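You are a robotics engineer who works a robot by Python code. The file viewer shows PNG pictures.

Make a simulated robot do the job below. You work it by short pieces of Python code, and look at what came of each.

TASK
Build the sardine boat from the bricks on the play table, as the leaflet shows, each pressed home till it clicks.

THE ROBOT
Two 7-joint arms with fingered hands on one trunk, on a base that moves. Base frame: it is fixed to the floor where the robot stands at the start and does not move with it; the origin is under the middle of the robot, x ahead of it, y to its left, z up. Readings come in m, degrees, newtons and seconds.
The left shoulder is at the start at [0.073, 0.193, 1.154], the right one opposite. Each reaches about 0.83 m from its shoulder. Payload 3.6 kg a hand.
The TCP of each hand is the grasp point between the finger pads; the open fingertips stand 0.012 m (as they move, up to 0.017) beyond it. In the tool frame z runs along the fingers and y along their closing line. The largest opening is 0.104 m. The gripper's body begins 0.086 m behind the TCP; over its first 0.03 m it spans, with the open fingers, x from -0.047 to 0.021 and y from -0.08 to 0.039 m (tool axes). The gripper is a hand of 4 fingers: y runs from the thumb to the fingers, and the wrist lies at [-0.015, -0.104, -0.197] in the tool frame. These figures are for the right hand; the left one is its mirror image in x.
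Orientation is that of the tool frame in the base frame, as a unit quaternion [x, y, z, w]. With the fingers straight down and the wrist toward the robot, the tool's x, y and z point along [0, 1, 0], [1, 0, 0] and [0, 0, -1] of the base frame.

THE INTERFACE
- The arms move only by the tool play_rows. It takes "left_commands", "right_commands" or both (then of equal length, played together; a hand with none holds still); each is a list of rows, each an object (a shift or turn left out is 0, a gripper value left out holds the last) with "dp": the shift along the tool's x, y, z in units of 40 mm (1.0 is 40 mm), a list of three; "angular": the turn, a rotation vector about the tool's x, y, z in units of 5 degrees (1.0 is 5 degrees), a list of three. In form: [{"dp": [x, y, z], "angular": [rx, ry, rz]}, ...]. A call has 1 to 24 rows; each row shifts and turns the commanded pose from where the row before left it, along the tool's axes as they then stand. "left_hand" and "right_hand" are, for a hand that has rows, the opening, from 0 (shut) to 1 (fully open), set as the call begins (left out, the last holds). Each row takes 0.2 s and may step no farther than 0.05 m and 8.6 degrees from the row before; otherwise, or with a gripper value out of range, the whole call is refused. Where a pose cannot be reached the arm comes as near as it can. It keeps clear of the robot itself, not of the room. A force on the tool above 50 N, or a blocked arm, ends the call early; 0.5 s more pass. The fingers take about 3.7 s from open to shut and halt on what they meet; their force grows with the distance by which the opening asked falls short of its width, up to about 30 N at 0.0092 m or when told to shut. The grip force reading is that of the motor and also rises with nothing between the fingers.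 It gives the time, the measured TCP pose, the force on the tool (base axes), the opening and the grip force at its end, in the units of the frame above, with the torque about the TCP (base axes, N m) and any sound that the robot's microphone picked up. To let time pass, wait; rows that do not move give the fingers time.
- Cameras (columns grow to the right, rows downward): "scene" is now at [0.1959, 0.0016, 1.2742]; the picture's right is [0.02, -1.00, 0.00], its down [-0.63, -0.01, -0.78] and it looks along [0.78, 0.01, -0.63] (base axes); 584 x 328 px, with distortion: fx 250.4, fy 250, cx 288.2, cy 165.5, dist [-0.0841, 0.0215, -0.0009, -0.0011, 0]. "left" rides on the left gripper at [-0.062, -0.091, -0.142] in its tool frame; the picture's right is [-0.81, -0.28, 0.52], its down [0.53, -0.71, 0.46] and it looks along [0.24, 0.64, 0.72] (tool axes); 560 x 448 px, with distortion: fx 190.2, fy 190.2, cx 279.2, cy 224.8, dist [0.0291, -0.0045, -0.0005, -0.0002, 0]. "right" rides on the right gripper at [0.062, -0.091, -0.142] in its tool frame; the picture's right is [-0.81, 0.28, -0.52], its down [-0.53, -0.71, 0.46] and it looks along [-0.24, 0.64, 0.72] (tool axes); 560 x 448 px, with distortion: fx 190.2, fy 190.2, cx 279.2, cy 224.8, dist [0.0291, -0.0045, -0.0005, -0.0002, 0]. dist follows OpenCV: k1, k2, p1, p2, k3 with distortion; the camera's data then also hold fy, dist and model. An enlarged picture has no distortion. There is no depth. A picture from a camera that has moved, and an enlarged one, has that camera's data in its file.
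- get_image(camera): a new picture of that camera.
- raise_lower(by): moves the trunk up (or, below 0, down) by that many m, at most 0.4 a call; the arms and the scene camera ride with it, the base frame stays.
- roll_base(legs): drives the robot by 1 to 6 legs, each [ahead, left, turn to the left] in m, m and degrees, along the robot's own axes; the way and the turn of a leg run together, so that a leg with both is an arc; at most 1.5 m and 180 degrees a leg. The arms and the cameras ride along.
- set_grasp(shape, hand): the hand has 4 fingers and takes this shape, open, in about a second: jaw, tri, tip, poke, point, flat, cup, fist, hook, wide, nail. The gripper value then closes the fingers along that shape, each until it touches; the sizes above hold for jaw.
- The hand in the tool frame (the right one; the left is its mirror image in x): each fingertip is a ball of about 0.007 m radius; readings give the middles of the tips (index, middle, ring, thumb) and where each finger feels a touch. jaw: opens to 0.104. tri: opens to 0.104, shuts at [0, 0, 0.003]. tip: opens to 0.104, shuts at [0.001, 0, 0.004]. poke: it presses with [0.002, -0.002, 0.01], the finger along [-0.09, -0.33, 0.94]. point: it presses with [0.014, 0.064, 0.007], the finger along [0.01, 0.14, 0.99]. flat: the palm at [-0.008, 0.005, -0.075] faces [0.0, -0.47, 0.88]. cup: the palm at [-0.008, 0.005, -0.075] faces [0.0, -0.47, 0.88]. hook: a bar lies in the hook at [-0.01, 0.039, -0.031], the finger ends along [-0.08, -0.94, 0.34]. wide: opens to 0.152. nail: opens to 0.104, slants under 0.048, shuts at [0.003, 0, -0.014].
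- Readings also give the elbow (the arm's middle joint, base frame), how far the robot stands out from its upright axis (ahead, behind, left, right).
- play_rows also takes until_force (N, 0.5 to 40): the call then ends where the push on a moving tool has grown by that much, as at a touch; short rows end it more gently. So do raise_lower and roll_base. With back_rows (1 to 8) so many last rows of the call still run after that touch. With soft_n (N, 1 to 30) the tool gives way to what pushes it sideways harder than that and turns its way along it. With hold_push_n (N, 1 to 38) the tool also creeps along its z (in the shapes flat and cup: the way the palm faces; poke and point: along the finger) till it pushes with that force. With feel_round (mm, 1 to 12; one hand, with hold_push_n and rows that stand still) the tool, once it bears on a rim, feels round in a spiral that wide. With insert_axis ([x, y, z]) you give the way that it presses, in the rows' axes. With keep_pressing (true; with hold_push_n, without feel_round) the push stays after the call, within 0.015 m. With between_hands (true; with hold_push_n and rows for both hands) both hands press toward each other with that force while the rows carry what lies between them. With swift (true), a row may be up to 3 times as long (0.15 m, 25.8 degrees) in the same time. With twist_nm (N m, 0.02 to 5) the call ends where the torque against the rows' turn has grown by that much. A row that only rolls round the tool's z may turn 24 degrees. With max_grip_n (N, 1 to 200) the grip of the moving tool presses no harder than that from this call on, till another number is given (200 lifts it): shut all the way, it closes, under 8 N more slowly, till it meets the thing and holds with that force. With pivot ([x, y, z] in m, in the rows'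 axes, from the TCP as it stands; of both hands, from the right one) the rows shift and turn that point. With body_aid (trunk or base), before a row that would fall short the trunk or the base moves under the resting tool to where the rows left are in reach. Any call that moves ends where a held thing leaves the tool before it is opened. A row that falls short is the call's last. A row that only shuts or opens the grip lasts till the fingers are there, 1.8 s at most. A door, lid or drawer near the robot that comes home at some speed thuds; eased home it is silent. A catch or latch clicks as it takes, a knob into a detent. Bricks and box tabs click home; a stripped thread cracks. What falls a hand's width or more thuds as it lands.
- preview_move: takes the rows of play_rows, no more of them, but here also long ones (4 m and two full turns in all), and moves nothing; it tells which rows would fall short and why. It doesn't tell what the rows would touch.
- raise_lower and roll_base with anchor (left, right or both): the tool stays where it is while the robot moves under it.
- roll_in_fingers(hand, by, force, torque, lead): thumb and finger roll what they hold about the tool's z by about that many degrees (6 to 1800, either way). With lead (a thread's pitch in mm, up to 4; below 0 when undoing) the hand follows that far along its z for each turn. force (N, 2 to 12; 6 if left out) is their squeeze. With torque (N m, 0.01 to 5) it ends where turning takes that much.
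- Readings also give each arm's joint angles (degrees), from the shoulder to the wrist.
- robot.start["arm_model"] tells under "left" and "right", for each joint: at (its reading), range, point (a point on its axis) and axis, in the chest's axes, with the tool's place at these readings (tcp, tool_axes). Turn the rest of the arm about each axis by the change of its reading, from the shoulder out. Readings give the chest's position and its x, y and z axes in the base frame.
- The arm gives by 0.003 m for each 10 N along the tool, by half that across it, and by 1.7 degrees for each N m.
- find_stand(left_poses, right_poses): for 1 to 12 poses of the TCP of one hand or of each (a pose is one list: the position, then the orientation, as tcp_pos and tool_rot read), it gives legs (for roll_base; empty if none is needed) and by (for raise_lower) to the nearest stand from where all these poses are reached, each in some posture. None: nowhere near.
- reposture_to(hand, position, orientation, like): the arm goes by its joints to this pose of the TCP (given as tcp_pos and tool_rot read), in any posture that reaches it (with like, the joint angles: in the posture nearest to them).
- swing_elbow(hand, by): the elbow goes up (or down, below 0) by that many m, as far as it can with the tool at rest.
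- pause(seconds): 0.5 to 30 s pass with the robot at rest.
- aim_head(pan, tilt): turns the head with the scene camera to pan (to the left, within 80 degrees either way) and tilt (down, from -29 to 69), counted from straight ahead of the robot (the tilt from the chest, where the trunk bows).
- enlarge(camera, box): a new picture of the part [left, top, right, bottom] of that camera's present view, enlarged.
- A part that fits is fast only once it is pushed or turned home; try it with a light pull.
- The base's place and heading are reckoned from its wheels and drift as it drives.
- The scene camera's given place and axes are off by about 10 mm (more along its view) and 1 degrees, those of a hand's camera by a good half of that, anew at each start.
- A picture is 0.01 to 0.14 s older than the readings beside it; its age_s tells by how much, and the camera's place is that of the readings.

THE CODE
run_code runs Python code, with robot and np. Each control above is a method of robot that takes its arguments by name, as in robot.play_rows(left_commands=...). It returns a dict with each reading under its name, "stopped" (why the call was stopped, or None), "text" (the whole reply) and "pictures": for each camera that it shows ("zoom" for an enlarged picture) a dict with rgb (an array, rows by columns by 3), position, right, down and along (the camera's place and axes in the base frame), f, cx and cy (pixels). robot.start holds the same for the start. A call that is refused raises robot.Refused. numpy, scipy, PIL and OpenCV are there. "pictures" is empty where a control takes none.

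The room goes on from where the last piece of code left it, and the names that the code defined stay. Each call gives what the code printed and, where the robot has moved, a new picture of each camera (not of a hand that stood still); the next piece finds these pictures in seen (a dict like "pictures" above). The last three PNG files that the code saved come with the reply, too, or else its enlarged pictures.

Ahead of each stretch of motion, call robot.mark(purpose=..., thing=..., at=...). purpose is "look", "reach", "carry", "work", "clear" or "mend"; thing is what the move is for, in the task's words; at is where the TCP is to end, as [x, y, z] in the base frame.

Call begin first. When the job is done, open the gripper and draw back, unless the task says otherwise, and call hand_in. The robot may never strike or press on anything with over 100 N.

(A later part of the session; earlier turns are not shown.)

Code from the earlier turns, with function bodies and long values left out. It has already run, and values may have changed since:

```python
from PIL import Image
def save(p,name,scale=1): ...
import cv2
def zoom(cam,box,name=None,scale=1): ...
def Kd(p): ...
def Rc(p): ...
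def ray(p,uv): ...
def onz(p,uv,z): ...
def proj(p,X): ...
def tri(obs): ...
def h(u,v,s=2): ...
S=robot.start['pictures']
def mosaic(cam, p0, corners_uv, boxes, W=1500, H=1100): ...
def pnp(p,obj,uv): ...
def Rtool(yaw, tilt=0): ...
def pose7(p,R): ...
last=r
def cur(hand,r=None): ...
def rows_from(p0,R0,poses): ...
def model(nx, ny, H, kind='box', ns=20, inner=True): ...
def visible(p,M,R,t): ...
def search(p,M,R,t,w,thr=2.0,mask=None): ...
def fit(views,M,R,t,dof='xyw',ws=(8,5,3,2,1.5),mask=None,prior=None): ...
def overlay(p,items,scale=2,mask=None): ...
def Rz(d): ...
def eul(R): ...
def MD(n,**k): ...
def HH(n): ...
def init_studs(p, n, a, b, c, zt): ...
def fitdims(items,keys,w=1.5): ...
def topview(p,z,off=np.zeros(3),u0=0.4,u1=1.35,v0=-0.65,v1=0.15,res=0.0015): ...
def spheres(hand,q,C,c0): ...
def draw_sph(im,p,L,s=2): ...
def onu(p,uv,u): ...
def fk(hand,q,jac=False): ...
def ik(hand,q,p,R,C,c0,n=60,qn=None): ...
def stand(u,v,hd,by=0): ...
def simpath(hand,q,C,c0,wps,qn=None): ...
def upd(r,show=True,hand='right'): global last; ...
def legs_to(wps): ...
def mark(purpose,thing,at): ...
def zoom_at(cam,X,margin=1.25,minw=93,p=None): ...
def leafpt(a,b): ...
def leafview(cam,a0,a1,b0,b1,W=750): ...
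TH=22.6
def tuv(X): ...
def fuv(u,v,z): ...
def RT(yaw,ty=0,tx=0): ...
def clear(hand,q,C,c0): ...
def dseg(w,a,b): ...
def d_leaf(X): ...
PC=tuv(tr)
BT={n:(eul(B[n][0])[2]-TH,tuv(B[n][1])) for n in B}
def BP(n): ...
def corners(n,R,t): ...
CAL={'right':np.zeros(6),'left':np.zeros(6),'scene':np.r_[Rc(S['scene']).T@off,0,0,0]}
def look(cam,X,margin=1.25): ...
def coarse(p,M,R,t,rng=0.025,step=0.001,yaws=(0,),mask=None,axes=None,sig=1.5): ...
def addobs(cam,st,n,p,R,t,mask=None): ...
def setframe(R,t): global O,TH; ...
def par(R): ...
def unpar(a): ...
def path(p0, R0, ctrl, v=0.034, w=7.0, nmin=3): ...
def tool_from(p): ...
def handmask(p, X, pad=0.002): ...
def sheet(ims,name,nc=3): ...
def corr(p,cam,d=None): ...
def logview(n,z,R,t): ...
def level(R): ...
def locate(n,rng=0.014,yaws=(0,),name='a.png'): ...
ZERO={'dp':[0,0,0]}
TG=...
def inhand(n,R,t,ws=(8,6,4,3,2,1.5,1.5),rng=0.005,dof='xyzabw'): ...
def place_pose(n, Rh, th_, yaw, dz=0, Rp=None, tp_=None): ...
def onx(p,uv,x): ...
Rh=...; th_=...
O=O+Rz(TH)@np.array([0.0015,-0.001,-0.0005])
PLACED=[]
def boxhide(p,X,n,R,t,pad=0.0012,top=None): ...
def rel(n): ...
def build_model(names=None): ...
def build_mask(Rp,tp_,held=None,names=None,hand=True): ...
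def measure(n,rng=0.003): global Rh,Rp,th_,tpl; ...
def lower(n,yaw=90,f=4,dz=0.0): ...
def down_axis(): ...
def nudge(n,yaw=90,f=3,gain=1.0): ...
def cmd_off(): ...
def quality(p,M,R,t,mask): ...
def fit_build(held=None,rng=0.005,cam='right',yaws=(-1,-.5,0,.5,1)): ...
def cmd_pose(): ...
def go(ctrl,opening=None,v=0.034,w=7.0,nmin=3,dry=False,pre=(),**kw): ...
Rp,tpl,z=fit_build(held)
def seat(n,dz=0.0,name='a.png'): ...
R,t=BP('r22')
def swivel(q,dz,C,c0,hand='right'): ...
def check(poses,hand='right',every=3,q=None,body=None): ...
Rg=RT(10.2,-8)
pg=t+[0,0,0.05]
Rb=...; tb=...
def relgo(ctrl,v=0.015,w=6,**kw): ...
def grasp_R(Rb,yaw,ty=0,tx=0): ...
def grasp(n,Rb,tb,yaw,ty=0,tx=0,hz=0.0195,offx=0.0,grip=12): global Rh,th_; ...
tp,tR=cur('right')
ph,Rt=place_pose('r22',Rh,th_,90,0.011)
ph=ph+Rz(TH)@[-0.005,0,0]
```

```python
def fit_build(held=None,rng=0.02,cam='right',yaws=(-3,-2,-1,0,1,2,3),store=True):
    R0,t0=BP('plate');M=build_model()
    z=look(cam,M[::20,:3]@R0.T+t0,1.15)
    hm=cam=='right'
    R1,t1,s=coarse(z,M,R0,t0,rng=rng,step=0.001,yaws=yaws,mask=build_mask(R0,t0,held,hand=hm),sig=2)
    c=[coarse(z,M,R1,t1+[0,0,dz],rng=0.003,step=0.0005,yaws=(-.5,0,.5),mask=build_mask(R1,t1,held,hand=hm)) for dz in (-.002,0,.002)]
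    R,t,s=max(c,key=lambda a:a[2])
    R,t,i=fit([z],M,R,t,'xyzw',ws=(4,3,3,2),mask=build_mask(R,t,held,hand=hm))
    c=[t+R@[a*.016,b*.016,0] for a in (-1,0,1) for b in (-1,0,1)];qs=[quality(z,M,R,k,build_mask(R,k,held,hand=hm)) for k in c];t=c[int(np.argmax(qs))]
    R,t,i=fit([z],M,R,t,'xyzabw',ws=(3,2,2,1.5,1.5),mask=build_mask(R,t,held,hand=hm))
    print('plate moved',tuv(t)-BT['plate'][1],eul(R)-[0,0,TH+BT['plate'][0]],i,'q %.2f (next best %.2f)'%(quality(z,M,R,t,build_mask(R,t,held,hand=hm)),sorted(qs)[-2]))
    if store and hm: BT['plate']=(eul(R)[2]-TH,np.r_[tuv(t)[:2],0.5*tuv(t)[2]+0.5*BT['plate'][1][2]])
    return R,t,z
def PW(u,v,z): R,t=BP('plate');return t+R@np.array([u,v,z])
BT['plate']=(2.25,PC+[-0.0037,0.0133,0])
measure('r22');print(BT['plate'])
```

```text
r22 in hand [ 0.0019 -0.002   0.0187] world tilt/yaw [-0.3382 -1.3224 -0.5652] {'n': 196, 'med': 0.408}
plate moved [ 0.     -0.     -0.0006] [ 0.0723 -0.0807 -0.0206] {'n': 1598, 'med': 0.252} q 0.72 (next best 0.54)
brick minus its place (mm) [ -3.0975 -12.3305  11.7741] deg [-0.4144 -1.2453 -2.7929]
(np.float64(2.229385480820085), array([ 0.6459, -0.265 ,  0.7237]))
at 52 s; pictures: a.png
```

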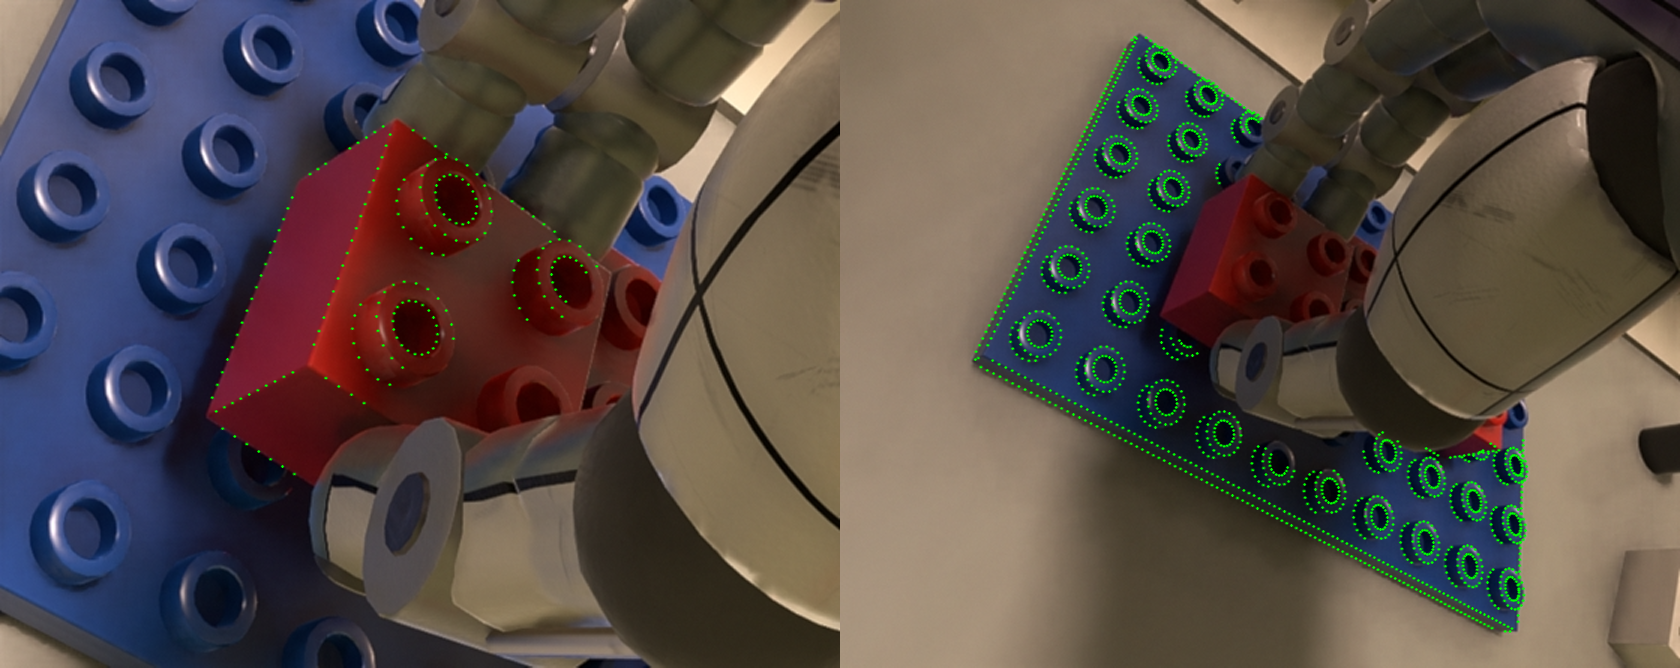

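```python
pe,Rt=place_pose('r22',Rh,th_,90,0.0072,Rp,tpl)
r=relgo([(pe+Rp@[-0.001,0,0],Rt)],v=0.008,w=2)
measure('r22')
```

```text
t 53.4 stop None uvz [ 0.6149 -0.2651  0.7543] yaw 92.8 F [0.3, -0.2, 0.0] T [0.0, 0.03, 0.01] open 0.0262 grip 11.7
  q [47.4, 22.9, -17.4, 97.2, 63.4, -92.9, -70.7] elbow [ 0.3465 -0.441   0.8892] wall 0.102 elbow leaf 0.052 knuckle
   {'right_touch': [[0.0089, 0.0143, 0.0045], [-0.0088, 0.0141, 0.0033], None, [-0.0008, -0.0176, 0.0026]], "right joints allow a turn about the tool's z of": [100.0, -150.0]}
r22 in hand [ 0.0019 -0.0019  0.0187] world tilt/yaw [0.0794 0.2486 1.9984] {'n': 196, 'med': 0.28}
plate moved [ 0.0008 -0.     -0.0018] [-0.0808  0.1522 -0.0124] {'n': 1779, 'med': 0.252} q 0.71 (next best 0.54)
brick minus its place (mm) [-0.6215 -0.5927  7.0759] deg [ 0.1608  0.0967 -0.2184]
at 53 s; pictures: scene, right, a.png
```

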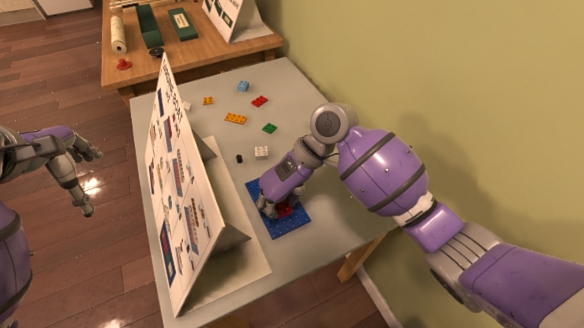

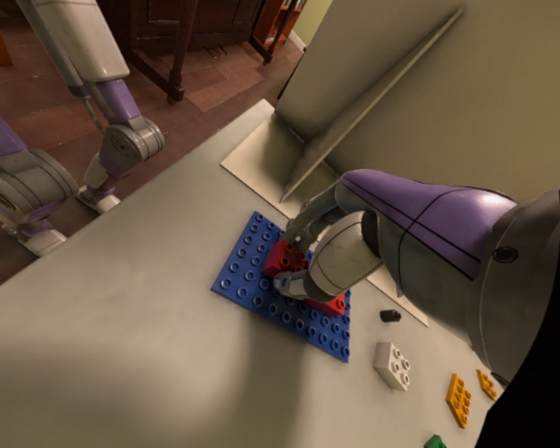

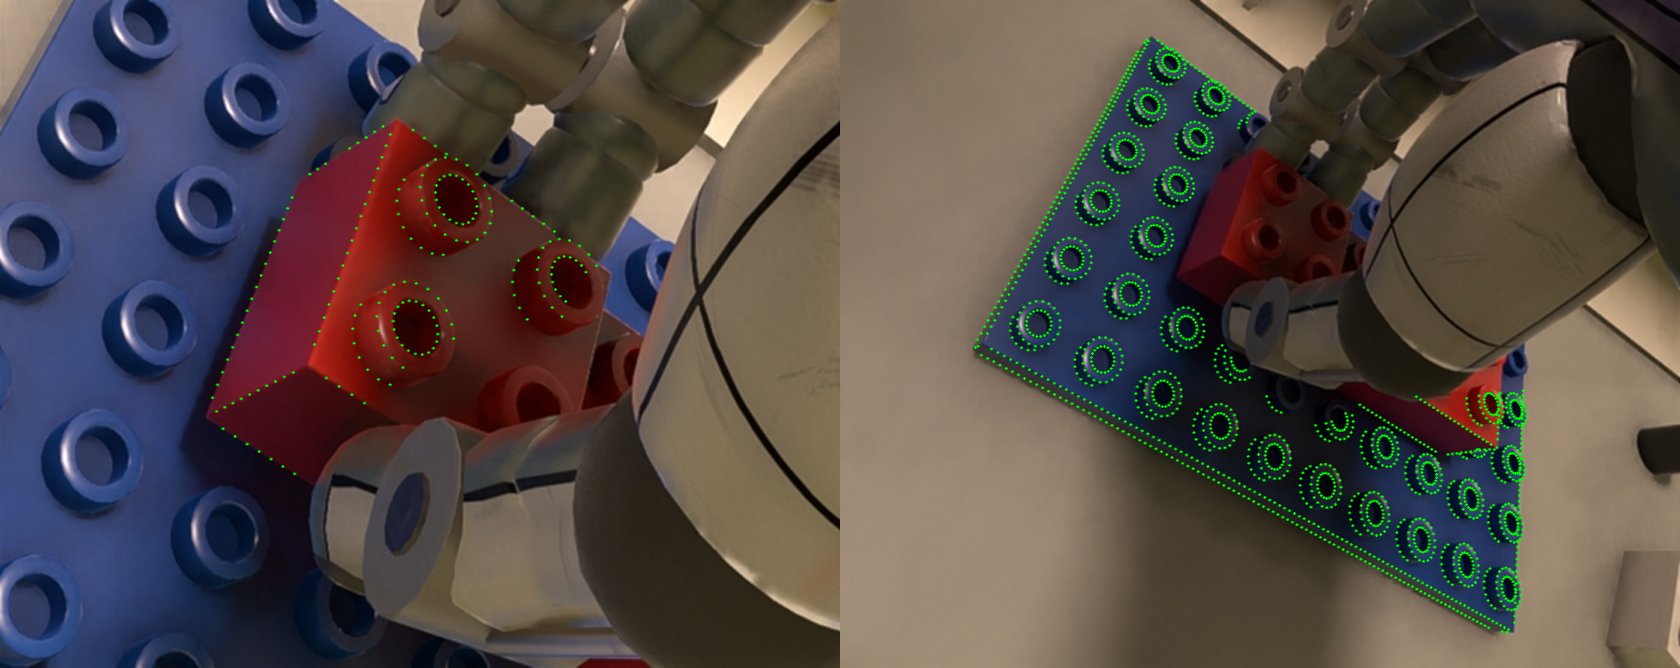

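```python
BIAS=np.array([0,-0.00022,0])
def err(n):
    tp,tR=cur('right');return Rp.T@(tp+tR@th_-tpl)-TG[n]-BIAS
def setdown(n,yaw=90,f=4,**kw):
    tp,tR=cur('right')
    pe,Rt=place_pose(n,Rh,th_,yaw,0,Rp,tpl);d=pe+Rp@BIAS-tp;d[2]=0
    poses=[(tp+d,Rt)]*4
    return upd(robot.play_rows(right_commands=rows_from(tp,tR,poses),hold_push_n=f,insert_axis=down_axis(),**kw))
def press(f,rows=6,**kw):
    r=upd(robot.play_rows(right_commands=[ZERO]*rows,hold_push_n=f,insert_axis=down_axis(),**kw));print(r['right_fingertips']);return r
mark('work','red 2x2 brick',place_pose('r22',Rh,th_,90,0,Rp,tpl)[0])
r=setdown('r22');measure('r22')
if np.abs(err('r22')[:2]).max()<0.0005:
    r=press(27,7,max_grip_n=24);measure('r22')
```

```text
t 54.7 stop None uvz [ 0.615  -0.2652  0.7516] yaw 93.3 F [-0.7, -0.7, 4.8] T [-0.02, 0.03, -0.02] open 0.0267 grip 11.5
  q [47.5, 22.8, -17.7, 96.5, 63.4, -92.6, -71.6] elbow [ 0.3497 -0.4381  0.8931] wall 0.103 elbow leaf 0.050 knuckle
   {'left_mean force': [-0.14, 0.05, -0.03], 'right_mean force': [-0.14, -0.47, 1.85], 'right_touch': [[0.0073, 0.0142, 0.0039], [-0.0091, 0.014, 0.0043], None, [0.0001, -0.0167, 0.0029]], "right joints allow a turn about the tool's z of": [100.0, -150.0]}
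r22 in hand [ 0.0017 -0.002   0.0184] world tilt/yaw [0.2098 0.2804 2.2832] {'n': 202, 'med': 0.313}
plate moved [-0.0005 -0.0006  0.0006] [-0.0237  0.0829  0.0708] {'n': 1751, 'med': 0.253} q 0.71 (next best 0.54)
brick minus its place (mm) [ 0.1744 -0.0503  3.2472] deg [ 0.2335  0.1975 -0.0044]
t 56.3 stop None uvz [ 0.6149 -0.2647  0.747 ] yaw 93.3 F [-3.2, -3.8, 25.8] T [-0.03, 0.14, 0.0] open 0.0248 grip 23.6
  q [47.3, 22.7, -18.0, 95.6, 63.1, -91.7, -72.5] elbow [ 0.3468 -0.439   0.8904] wall 0.101 elbow leaf 0.051 knuckle
   {'left_mean force': [0.0, 0.2, -0.06], 'right_mean force': [-2.32, -3.03, 20.33], 'right_touch': [[0.0089, 0.0155, 0.0056], [-0.0083, 0.0144, 0.0039], None, [0.0002, -0.0176, 0.0027]], "right joints allow a turn about the tool's z of": [90.0, -150.0], 'heard': 'click'}
[[0.0089, 0.0185, 0.0037], [-0.0073, 0.0175, 0.0034], [-0.0255, -0.004, -0.0654], [-0.0003, -0.022, 0.0026]]
r22 in hand [ 0.0019 -0.0023  0.017 ] world tilt/yaw [ 0.2172 -0.4085  2.2729] {'n': 193, 'med': 0.285}
plate moved [-0.0003 -0.0002  0.0006] [-0.0199  0.0608 -0.0415] {'n': 1775, 'med': 0.252} q 0.71 (next best 0.54)
brick minus its place (mm) [ 0.3072  0.2214 -0.1737] deg [ 0.237  -0.4693  0.0265]
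at 56 s; pictures: scene, right, a.png
```

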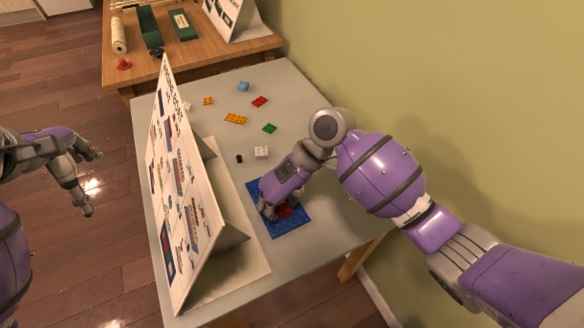

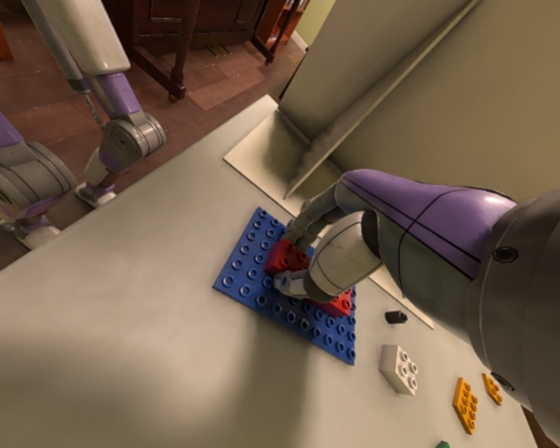

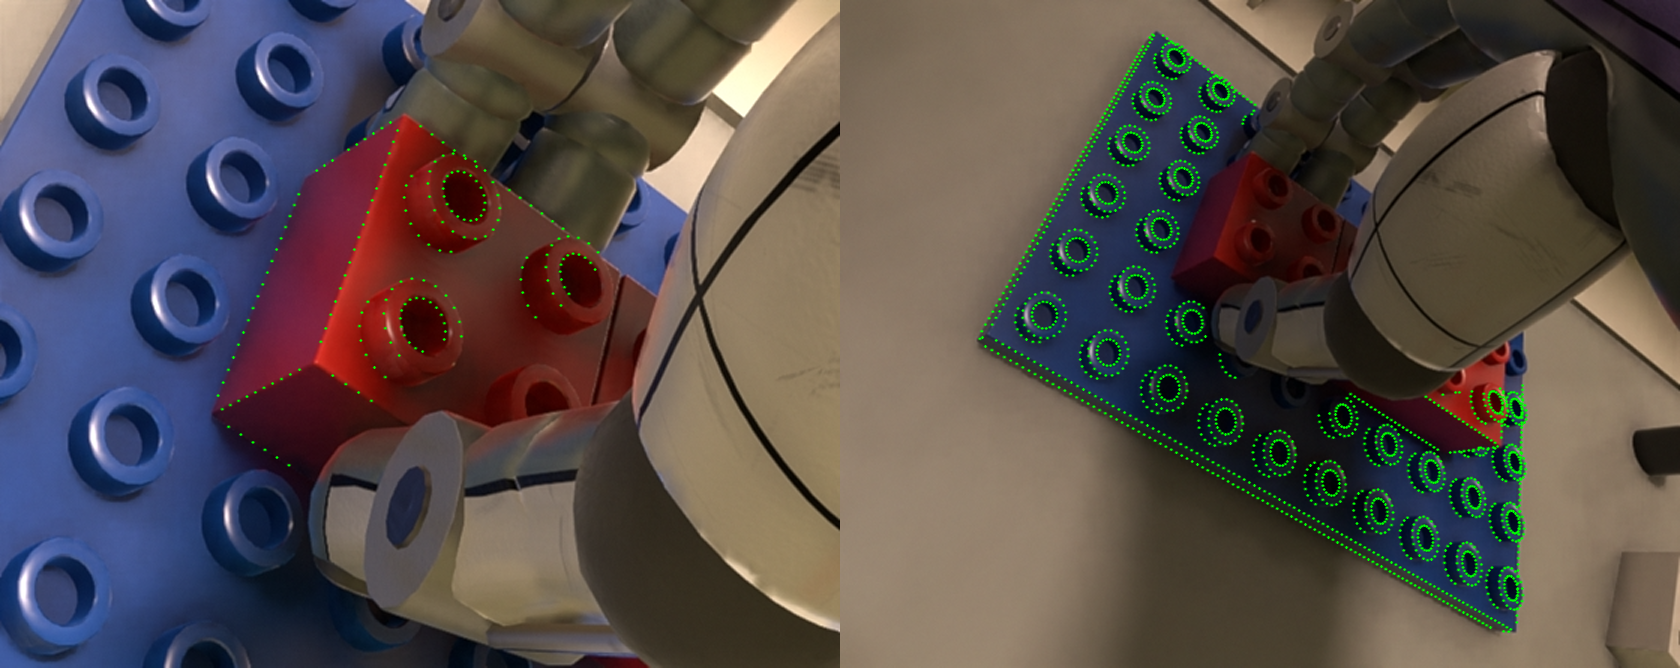

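```python
BIAS=np.array([0.0001,-0.00005,0]);PLACED.append('r22')
def unload():
    tp,tR=cur('right');pc,Rcm=cmd_pose()
    p=np.r_[0.5*(tp+pc)[:2],tp[2]+0.0005]
    return upd(robot.play_rows(right_commands=rows_from(pc,Rcm,[((pc+p)/2,tR),(p,tR)])))
def still(k=3): return [cmd_pose()]*k
mark('clear','red 2x2 brick',cur('right')[0]+[0,0,0.04])
r=unload()
tp,tR=cur('right');R,t=BP('w24');Rg=grasp_R(R,-60);pg=t+[0,0,0.05]
ctrl=[(tp+[0,0,0.06],tR),(pg+[0,0,0.04],Rg),(pg,Rg)]
go(ctrl,dry=True,pre=still(3))
```

```text
t 57.0 stop None uvz [ 0.6147 -0.2624  0.7487] yaw 93.3 F [-0.1, 0.0, 2.8] T [0.0, -0.02, 0.0] open 0.0232 grip 23.9
  q [47.2, 22.9, -17.9, 96.3, 63.2, -91.8, -72.1] elbow [ 0.3487 -0.4402  0.8925] wall 0.100 elbow leaf 0.052 knuckle
   {'right_touch': [[0.0089, 0.0138, 0.0041], [-0.0082, 0.0138, 0.0035], None, [0.0002, -0.0177, 0.0027]], "right joints allow a turn about the tool's z of": [90.0, -150.0]}
2 [ 0.615 -0.265  0.747] [ 47.  23. -18.  97.  63. -92. -72.] err 0.0000 elbow [ 0.346 -0.44   0.89 ] wall 0.100 elbow leaf 0.051 knuckle
5 [ 0.636 -0.286  0.791] [ 47.  24. -12. 103.  60. -92. -57.] err 0.0000 elbow [ 0.348 -0.446  0.894] wall 0.094 elbow leaf 0.094 knuckle
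8 [ 0.67  -0.322  0.805] [ 46.  23.  -7. 105.  50. -87. -39.] err 0.0000 elbow [ 0.345 -0.444  0.891] wall 0.096 elbow leaf 0.154 knuckle
11 [ 0.703 -0.357  0.81 ] [ 47.  20.  -3. 104.  35. -84. -21.] err 0.0000 elbow [ 0.351 -0.431  0.888] wall 0.109 elbow leaf 0.164 cam
14 [ 0.736 -0.392  0.811] [ 50.  16.  -2. 100.  18. -83.  -4.] err 0.0000 elbow [ 0.368 -0.411  0.889] wall 0.123 fore leaf 0.156 cam
17 [ 0.769 -0.428  0.809] [ 56.  11.  -0.  91.   1. -82.  14.] err 0.0000 elbow [ 0.398 -0.388  0.898] wall 0.122 knuckle leaf 0.158 cam
20 [ 0.802 -0.464  0.802] [ 64.   7.   1.  75. -16. -81.  34.] err 0.0000 elbow [ 0.439 -0.369  0.923] wall 0.079 knuckle leaf 0.167 fore
23 [ 0.825 -0.488  0.773] [ 73.   5.   3.  54. -27. -75.  53.] err 0.0000 elbow [ 0.473 -0.363  0.956] wall 0.052 knuckle leaf 0.152 elbow
24 every row is in reach
at 57 s; pictures: scene
```

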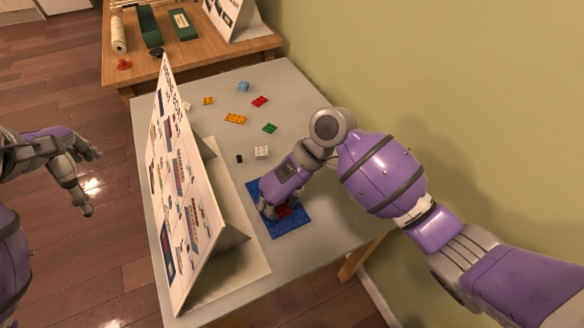

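```python
def letgo(opening=0.052,up=0.024):
    pc,Rcm=cmd_pose()
    poses=[(pc+[0,0,z],Rcm) for z in (0.0005,0.001,0.001,0.003,0.5*up,up)]
    return upd(robot.play_rows(right_commands=rows_from(pc,Rcm,poses),right_hand=opening/0.104))
r=letgo()
mark('reach','white 2x4 brick',t+[0,0,0.017])
tp,tR=cur('right')
r=go([(tp+[0,0,0.03],tR),(pg+[0,0,0.035],Rg),(pg,Rg)])
Rb,tb=locate('w24',rng=0.008,yaws=(-1,0,1))
```

```text
t 59.7 stop None uvz [ 0.6145 -0.2647  0.7707] yaw 93.3 F [0.2, 1.1, 0.9] T [0.01, -0.03, -0.01] open 0.0516 grip 0.2
  q [48.4, 23.5, -17.4, 99.3, 64.5, -94.3, -69.0] elbow [ 0.3514 -0.4425  0.895 ] wall 0.097 elbow leaf 0.057 knuckle
   {"right joints allow a turn about the tool's z of": [110.0, -150.0]}
t 65.0 stop None uvz [ 0.8265 -0.4882  0.7731] yaw -59.4 F [-0.8, 0.2, -0.1] T [-0.01, 0.0, 0.02] open 0.0516 grip 0.0
  q [73.8, 10.1, -7.1, 53.7, -18.6, -76.8, 57.9] elbow [ 0.4687 -0.3826  0.9594] wall 0.051 knuckle leaf 0.172 elbow
   {"right joints allow a turn about the tool's z of": [20.0, -90.0]}
w24 [ 0.8291 -0.4834  0.724 ] diff [0.0039 0.005  0.0006] yaw 30.79 {'n': 432, 'med': 0.476}
at 65 s; pictures: scene, right, a.png
```

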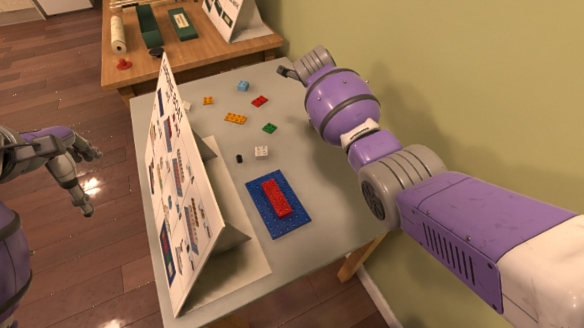

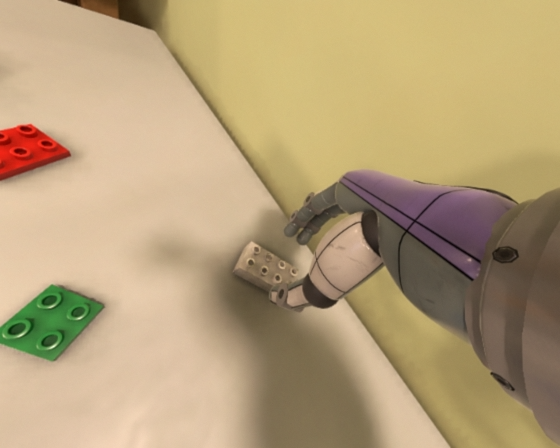

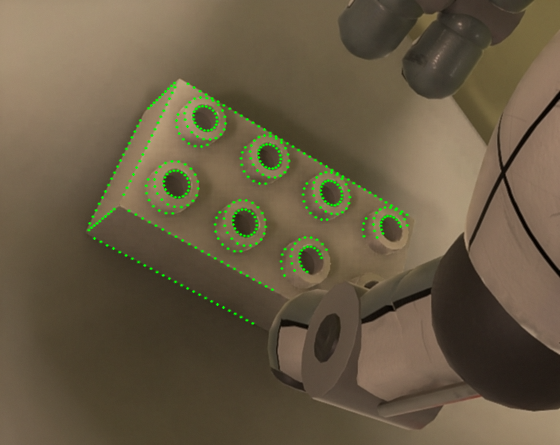

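```python
TG['w24'],TG['w24b']=TG['w24b'],TG['w24']
def rfit(z,M,R,t,dof,mask,ws=(5,3,2,1.5,1.5),k=10,sd=0.001):
    rs=np.random.RandomState(1);best=(-1,);d=t-z['position'];d/=np.linalg.norm(d)
    for j in range(k):
        Rj,tj=(R,t) if j<k//2 else best[1:3]
        if j: tj=tj+rs.randn(3)*sd*(0.6 if j<k//2 else 0.25)+d*rs.randn()*sd*1.5
        R1,t1,i=fit([z],M,Rj,tj,dof,ws=ws,mask=mask);q=quality(z,M,R1,t1,mask);i['q']=round(q,2)
        if q>best[0]: best=(q,R1,t1,i)
    return best[1:]
def locate(n,rng=0.010,yaws=(-1,0,1),name='a.png',dof='xyzw'):
    z=look('right',corners(n,*BP(n)),1.5);R,t=BP(n)
    R,t,s=max([coarse(z,MD(n),R,t+[0,0,dz],rng=rng,step=0.0007,yaws=yaws,mask=handmask) for dz in (-.002,0,.002)],key=lambda a:a[2])
    R,t,i=rfit(z,MD(n),R,t,dof,handmask)
    print(n,tuv(t),'diff',tuv(t)-BT[n][1],'yaw %.2f'%(eul(R)[2]-TH),i)
    if name: Image.fromarray(overlay(z,[(MD(n),R,t)],1,handmask)).save(name)
    return R,t
def inhand(n,R,t,ws=(6,4,3,2,1.5,1.5),rng=0.005,dof='xyzabw',mask=None):
    mask=mask or handmask
    z=look('right',corners(n,R,t),1.4)
    if rng: R,t,s=coarse(z,MD(n),R,t,rng=rng,step=0.0005,yaws=(-3,-1.5,0,1.5,3),mask=mask)
    R,t,i=rfit(z,MD(n),R,t,dof,mask,ws=ws)
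    tp,tR=cur('right');Rh=tR.T@R;th_=tR.T@(t-tp)
    print(n,'in hand',th_,'world tilt/yaw',eul(R)-[0,0,TH],i)
    return Rh,th_,z
Rb,tb=locate('w24',name='b.png')
fit_build(cam='scene')
grasp('w24',Rb,tb,-60,hz=0.0165,offx=-0.008)
```

```text
w24 [ 0.829  -0.4834  0.724 ] diff [0.0039 0.005  0.0006] yaw 30.83 {'n': 433, 'med': 0.472, 'q': 0.59}
plate moved [ 0.0037 -0.0081  0.0033] [-0.3308 -0.2553  0.4308] {'n': 3420, 'med': 0.251} q 0.71 (next best 0.57)
t 66.1 stop None uvz [ 0.8208 -0.4883  0.739 ] yaw -59.4 F [0.0, 0.7, 0.2] T [0.02, -0.02, 0.0] open 0.0516 grip 0.0
  q [72.8, 9.6, -7.3, 49.3, -19.3, -72.4, 60.0] elbow [ 0.4642 -0.3813  0.9535] wall 0.052 knuckle leaf 0.170 elbow
   {"right joints allow a turn about the tool's z of": [20.0, -90.0]}
w24 in hand [0.0087 0.001  0.0174] world tilt/yaw [ 0.    0.   30.76] {'n': 453, 'med': 0.312, 'q': 0.6}
left to go [ 0.0011 -0.     -0.001 ]
t 68.0 stop None uvz [ 0.8207 -0.4883  0.7392] yaw -59.4 F [-0.1, 0.3, 0.5] T [0.01, -0.04, 0.0] open 0.0242 grip 12.3
  q [72.7, 9.6, -7.3, 49.5, -19.3, -72.4, 60.0] elbow [ 0.4642 -0.3813  0.9535] wall 0.052 knuckle leaf 0.170 elbow
   {'left_mean force': [0.02, 0.06, 0.0], 'right_mean force': [0.21, 0.12, 0.15], 'right_touch': [[0.0088, 0.0139, 0.0044], [-0.0078, 0.0146, 0.0053], None, [-0.0002, -0.0175, 0.0025]], "right joints allow a turn about the tool's z of": [20.0, -90.0]}
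[[0.0093, 0.0178, 0.0039], [-0.0077, 0.0191, 0.0042], [-0.0254, -0.0066, -0.0616], [-0.0004, -0.0227, 0.0034]]
w24 in hand [ 0.0091 -0.0024  0.0164] world tilt/yaw [ 0.1601 -0.178  32.6345] {'n': 360, 'med': 0.271, 'q': 0.64}
at 68 s; pictures: scene, right, b.png, a.png
```

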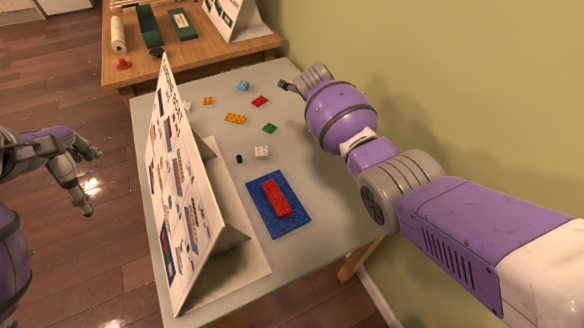

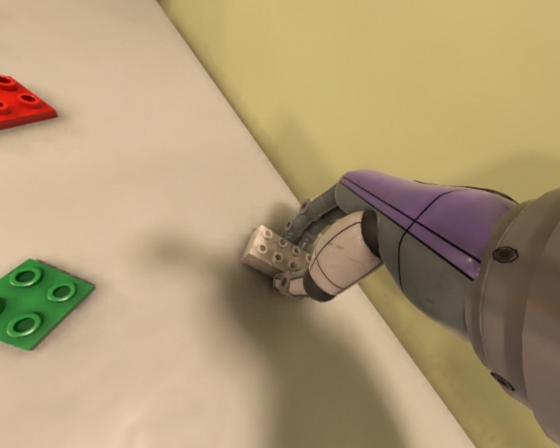

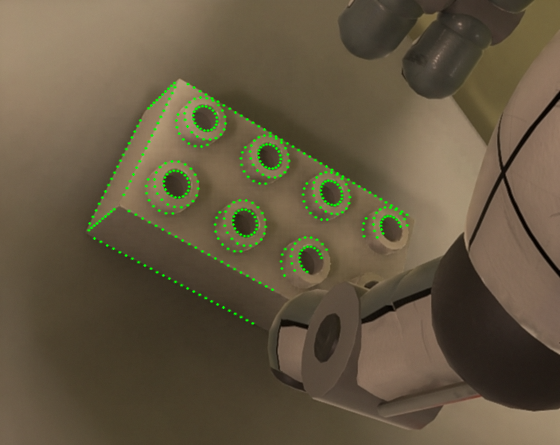

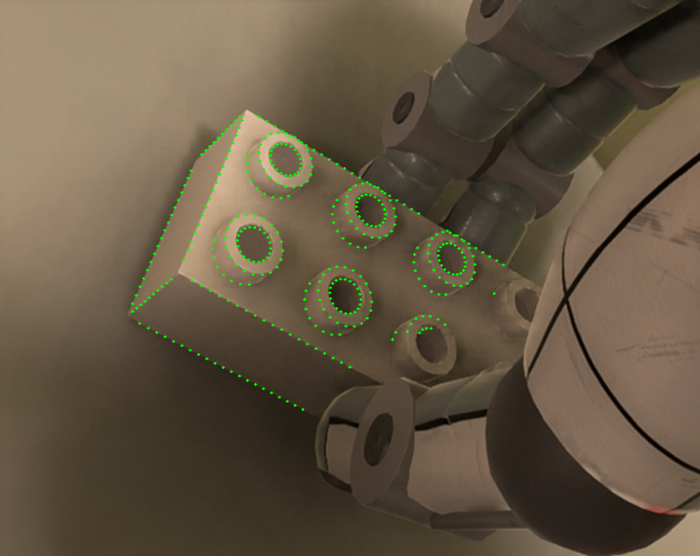

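```python
SC1=fit_build(cam='scene')
tp,tR=cur('right')
ph,Rt=place_pose('w24',Rh,th_,90,0.009)
mark('carry','white 2x4 brick',ph-[0,0,0.009])
ctrl=[(tp+[0,0,0.07],tR),(ph+[0,0,0.04],Rt),(ph,Rt)]
check(path(tp,tR,ctrl),every=6)
r=go(ctrl)
measure('w24')
```

```text
plate moved [ 0.0037 -0.0081  0.0033] [-0.3469 -0.2298  0.427 ] {'n': 3410, 'med': 0.251} q 0.70 (next best 0.57)
5 [ 0.777 -0.439  0.802] [ 58.  16.  -7.  87.   2. -81.  28.] err 0.0000 elbow [ 0.403 -0.414  0.909] wall 0.107 knuckle leaf 0.164 cam
11 [ 0.723 -0.378  0.812] [ 50.  25.  -9. 101.  32. -80.  -3.] err 0.0000 elbow [ 0.359 -0.455  0.903] wall 0.085 elbow leaf 0.160 cam
17 [ 0.669 -0.317  0.809] [ 50.  30. -15. 102.  58. -83. -35.] err 0.0000 elbow [ 0.355 -0.476  0.913] wall 0.064 elbow leaf 0.152 knuckle
23 [ 0.623 -0.265  0.774] [ 53.  28. -25.  97.  69. -90. -62.] err 0.0000 elbow [ 0.37  -0.464  0.913] wall 0.076 elbow leaf 0.062 knuckle
t 73.2 stop None uvz [ 0.6228 -0.2639  0.7729] yaw 90.2 F [-0.2, 0.0, -0.4] T [0.0, 0.03, 0.02] open 0.0248 grip 12.1
  q [54.5, 29.8, -27.4, 96.4, 70.8, -87.6, -61.5] elbow [ 0.3684 -0.4716  0.9194] wall 0.068 elbow leaf 0.062 knuckle
   {'right_touch': [[0.0087, 0.0137, 0.0045], [-0.0105, 0.014, 0.005], None, [0.0018, -0.0175, 0.0027]], "right joints allow a turn about the tool's z of": [180.0, -140.0]}
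w24 in hand [ 0.0089 -0.0023  0.0164] world tilt/yaw [  -0.0326    1.0745 -180.6712] {'n': 364, 'med': 0.259, 'q': 0.65}
plate moved [-0.0001  0.0006 -0.002 ] [ 0.006  -0.072   0.4694] {'n': 1728, 'med': 0.255} q 0.69 (next best 0.52)
brick minus its place (mm) [0.2145 0.65   9.5235] deg [-0.0224  1.003  -3.3867]
at 73 s; pictures: scene, right, a.png
```

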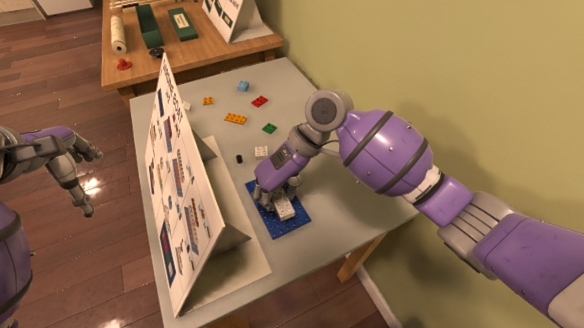

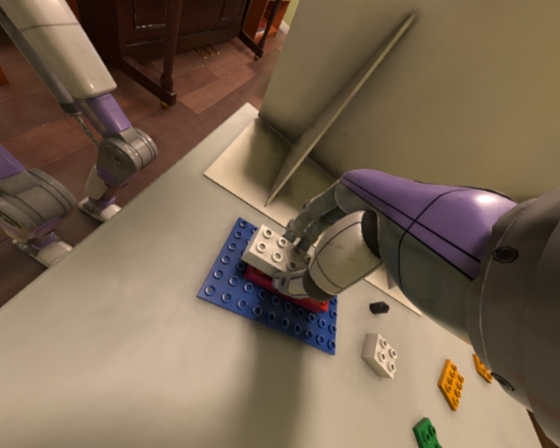

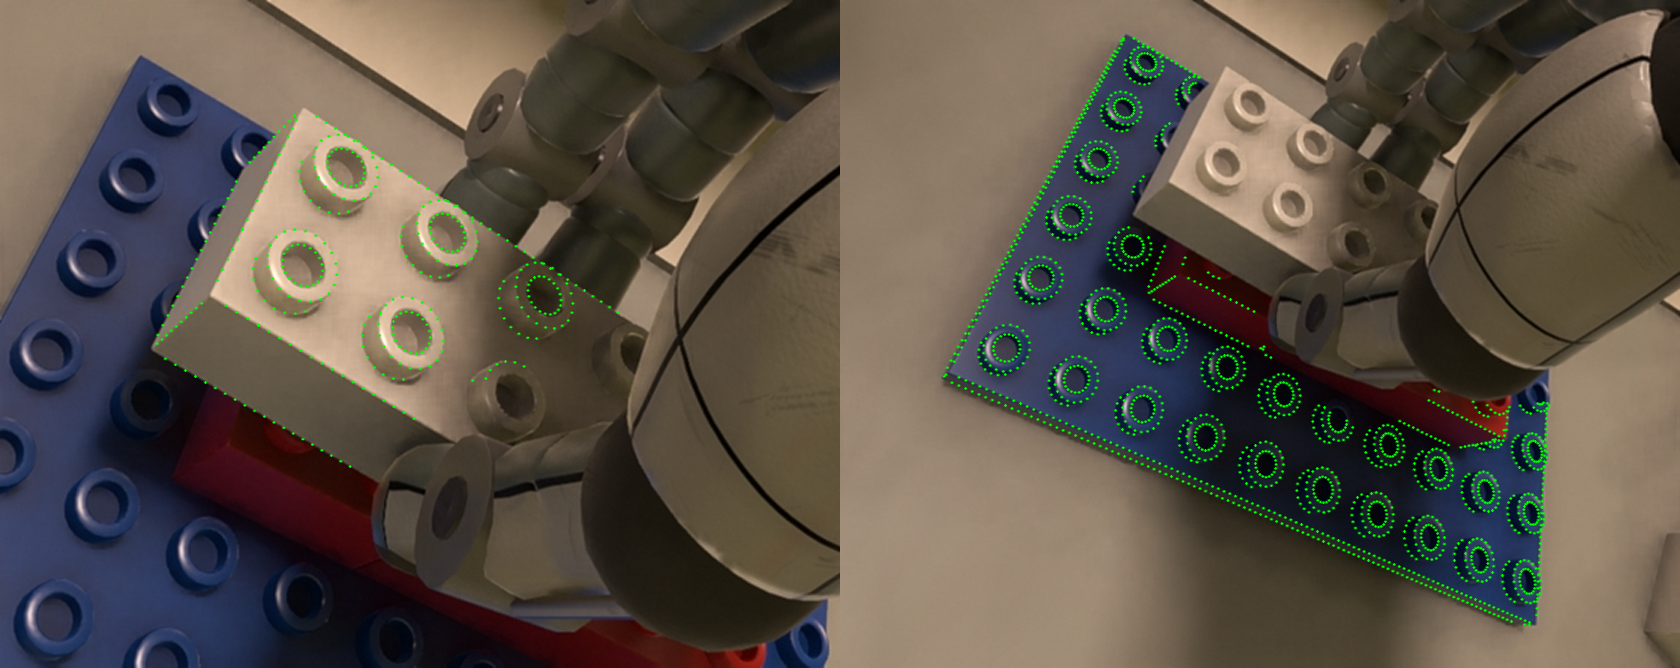

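```python
zsc=SC1[2];CAL['scene'][:3]+=Rc(zsc).T@(BP('plate')[1]-SC1[1])
def align(n,dz=0.0065,du=0,yaw=90):
    pe,Rt=place_pose(n,Rh,th_,yaw,dz,Rp,tpl)
    tp,tR=cur('right');upd(robot.play_rows(right_commands=rows_from(tp,tR,path(tp,tR,[(pe+Rp@[du,0,0],Rt)],0.01,3,2))));measure(n)
def ang(n):
    e=eul(Rp.T@cur('right')[1]@Rh);e[2]=(e[2]+45)%90-45;return e
align('w24')
mark('work','white 2x4 brick',place_pose('w24',Rh,th_,90,0,Rp,tpl)[0])
r=setdown('w24');measure('w24')
if np.abs(err('w24')[:2]).max()<0.0005 and abs(ang('w24')[2])<0.8:
    r=press(35,8,max_grip_n=28);measure('w24')
```

```text
t 74.3 stop None uvz [ 0.6234 -0.2658  0.7717] yaw 93.7 F [0.2, -0.1, -0.4] T [0.01, 0.0, 0.03] open 0.0245 grip 12.1
  q [56.2, 29.3, -28.4, 93.3, 72.5, -89.5, -65.2] elbow [ 0.3754 -0.4683  0.9223] wall 0.071 elbow leaf 0.062 knuckle
   {'right_touch': [[0.0089, 0.0143, 0.004], [-0.0106, 0.0131, 0.0036], None, [-0.0001, -0.0177, 0.0021]], "right joints allow a turn about the tool's z of": [180.0, -140.0]}
w24 in hand [ 0.0084 -0.0024  0.0163] world tilt/yaw [  -0.2045    0.131  -175.8323] {'n': 381, 'med': 0.26, 'q': 0.68}
plate moved [ 0.0005 -0.0006  0.0021] [0.2311 0.0131 0.0575] {'n': 1641, 'med': 0.258} q 0.70 (next best 0.49)
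brick minus its place (mm) [ 0.5518 -1.1754  5.4082] deg [0.0269 0.1385 1.3951]
t 75.2 stop None uvz [ 0.623  -0.2636  0.7684] yaw 92.1 F [-0.4, -0.4, 3.3] T [0.0, -0.01, -0.04] open 0.0245 grip 12.5
  q [55.5, 29.3, -28.1, 93.7, 71.9, -88.6, -64.1] elbow [ 0.3744 -0.4681  0.9221] wall 0.071 elbow leaf 0.062 knuckle
   {'left_mean force': [-0.59, -0.03, -0.04], 'right_mean force': [0.18, -0.59, 3.14], 'right_touch': [[0.0088, 0.0148, 0.0041], [-0.01, 0.0144, 0.0039], None, [0.0003, -0.0177, 0.0036]], "right joints allow a turn about the tool's z of": [180.0, -140.0]}
w24 in hand [ 0.0084 -0.0025  0.016 ] world tilt/yaw [  -0.0097    0.1799 -177.3558] {'n': 373, 'med': 0.257, 'q': 0.66}
plate moved [ 0.0001  0.0011 -0.0003] [-0.1896  0.1371 -0.2486] {'n': 1618, 'med': 0.256} q 0.70 (next best 0.51)
brick minus its place (mm) [-0.005  -0.3371  3.7358] deg [-0.199   0.3174  0.1186]
t 77.1 stop None uvz [ 0.624  -0.2632  0.7527] yaw 92.2 F [-1.4, -1.7, 21.9] T [-0.01, 0.01, -0.03] open 0.022 grip 27.6
  q [54.9, 28.6, -28.7, 91.4, 71.4, -86.9, -66.1] elbow [ 0.3726 -0.4656  0.9182] wall 0.076 elbow leaf 0.056 knuckle
   {'left_mean force': [-0.07, 0.28, -0.1], 'right_mean force': [-1.64, -2.89, 22.61], 'right_touch': [[0.008, 0.0132, 0.0036], [-0.0083, 0.0125, 0.003], None, [0.0, -0.0188, 0.0025]], "right joints allow a turn about the tool's z of": [170.0, -140.0], 'heard': 'click'}
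[[0.0085, 0.0155, 0.0039], [-0.0082, 0.017, 0.0024], [-0.026, -0.0044, -0.0657], [-0.0009, -0.0228, 0.0033]]
w24 in hand [0.0068 0.0001 0.0165] world tilt/yaw [   0.2692   -1.0896 -177.4324] {'n': 184, 'med': 0.258, 'q': 0.23}
plate moved [ 0.0002 -0.0007 -0.0009] [-0.0164  0.1846  0.1778] {'n': 1549, 'med': 0.255} q 0.69 (next best 0.50)
brick minus its place (mm) [  2.4219   3.6471 -11.8738] deg [ 0.2524 -0.905  -0.1345]
at 77 s; pictures: scene, right, a.png
```

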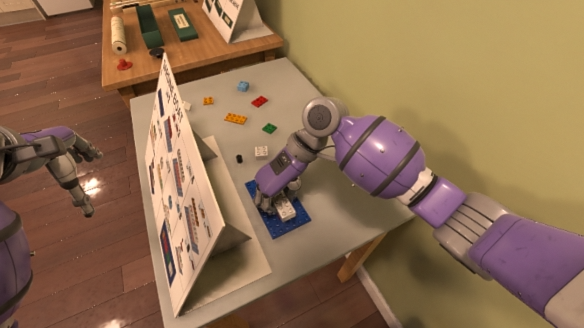

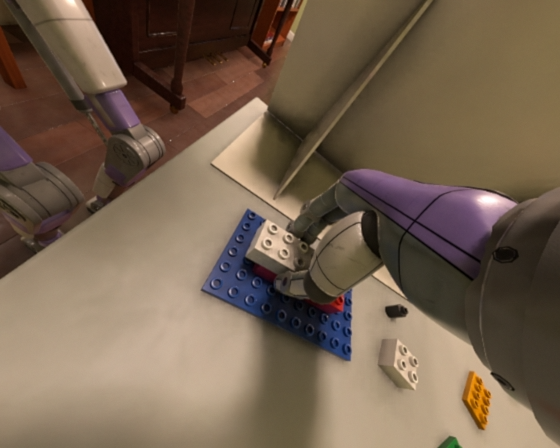

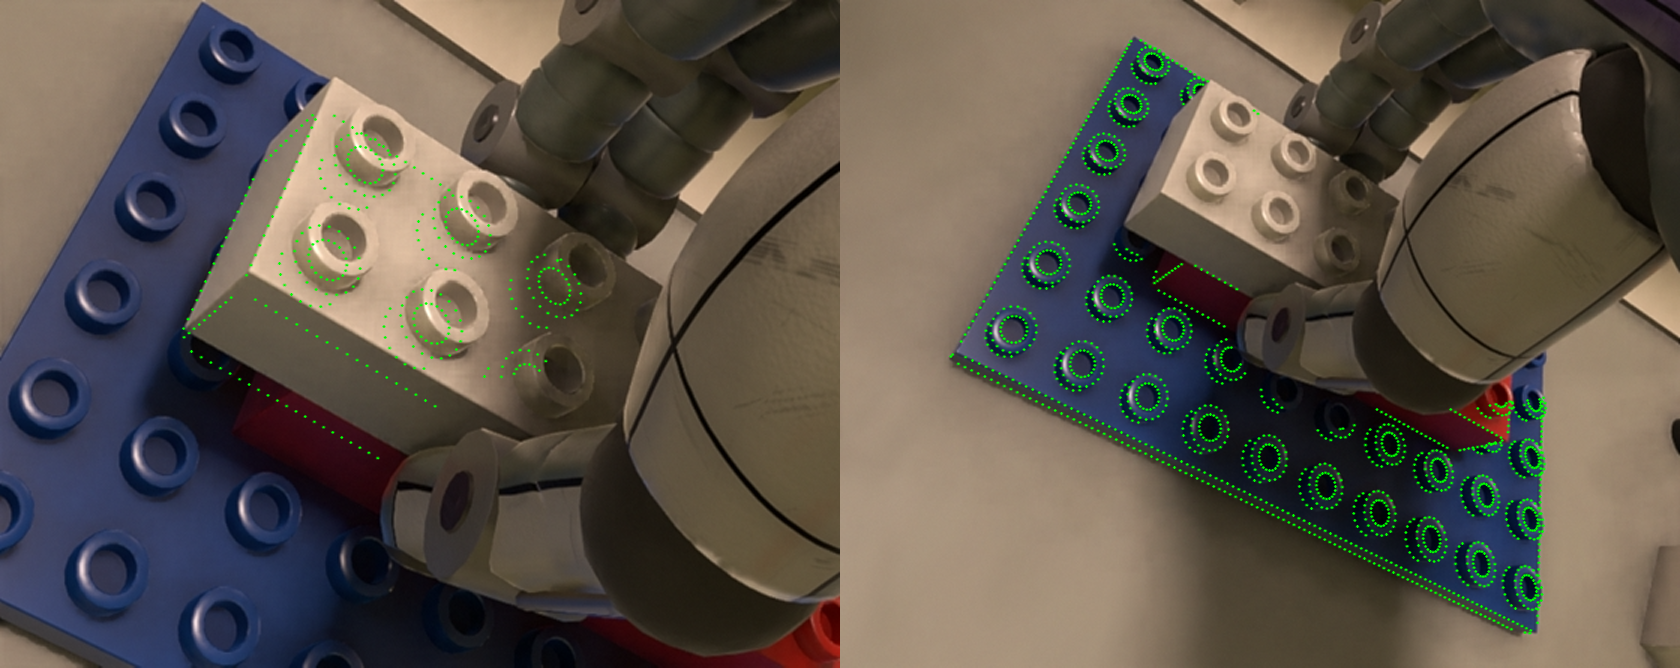

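```python
seat('w24',name='a.png')
def floorview(p,z=0,u0=-0.6,u1=2.0,v0=-0.7,v1=1.9,res=0.005):
    uu,vv=np.meshgrid(np.arange(u1,u0,-res),np.arange(v1,v0,-res),indexing='ij')
    X=np.stack([uu,vv,0*uu+z],-1).reshape(-1,3)@Rz(TH).T+O
    q=proj(p,X);d=X-p['position'];q[(d@p['along'])/np.linalg.norm(d,axis=1)<0.42]=-10
    q=q.reshape(*uu.shape,2).astype(np.float32);im=cv2.remap(np.asarray(p['rgb']).astype(np.uint8),q[...,0],q[...,1],cv2.INTER_LINEAR)
    for u in np.arange(-.5,2,.5): cv2.line(im,(0,int((u1-u)/res)),(600,int((u1-u)/res)),(0,255,0) if u==0 else (90,90,255),1)
    for v in np.arange(-.5,2,.5): cv2.line(im,(int((v1-v)/res),0),(int((v1-v)/res),600),(0,255,0) if v==0 else (90,90,255),1)
    return im
pl=robot.get_image(camera='left')['pictures']['left'];pr=corr(robot.get_image(camera='right')['pictures']['right'],'right')
sheet([floorview(pl),floorview(pr),floorview(corr(S['scene'],'scene'))],'b.png')
X,e=tri([(corr(S['scene'],'scene'),(155,119)),(pl,(233,153))]);print('next table corner',tuv(X),e)
```

```text
w24 on grid: height (mm) 0.04 tilt [0.5867 0.0411] {'n': 383, 'med': 0.422} q 0.66
next table corner [1.0396 0.0539 0.8754] [np.float64(0.0038238667385754963), np.float64(0.0038238667385753987)]
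at 77 s; pictures: a.png, b.png
```

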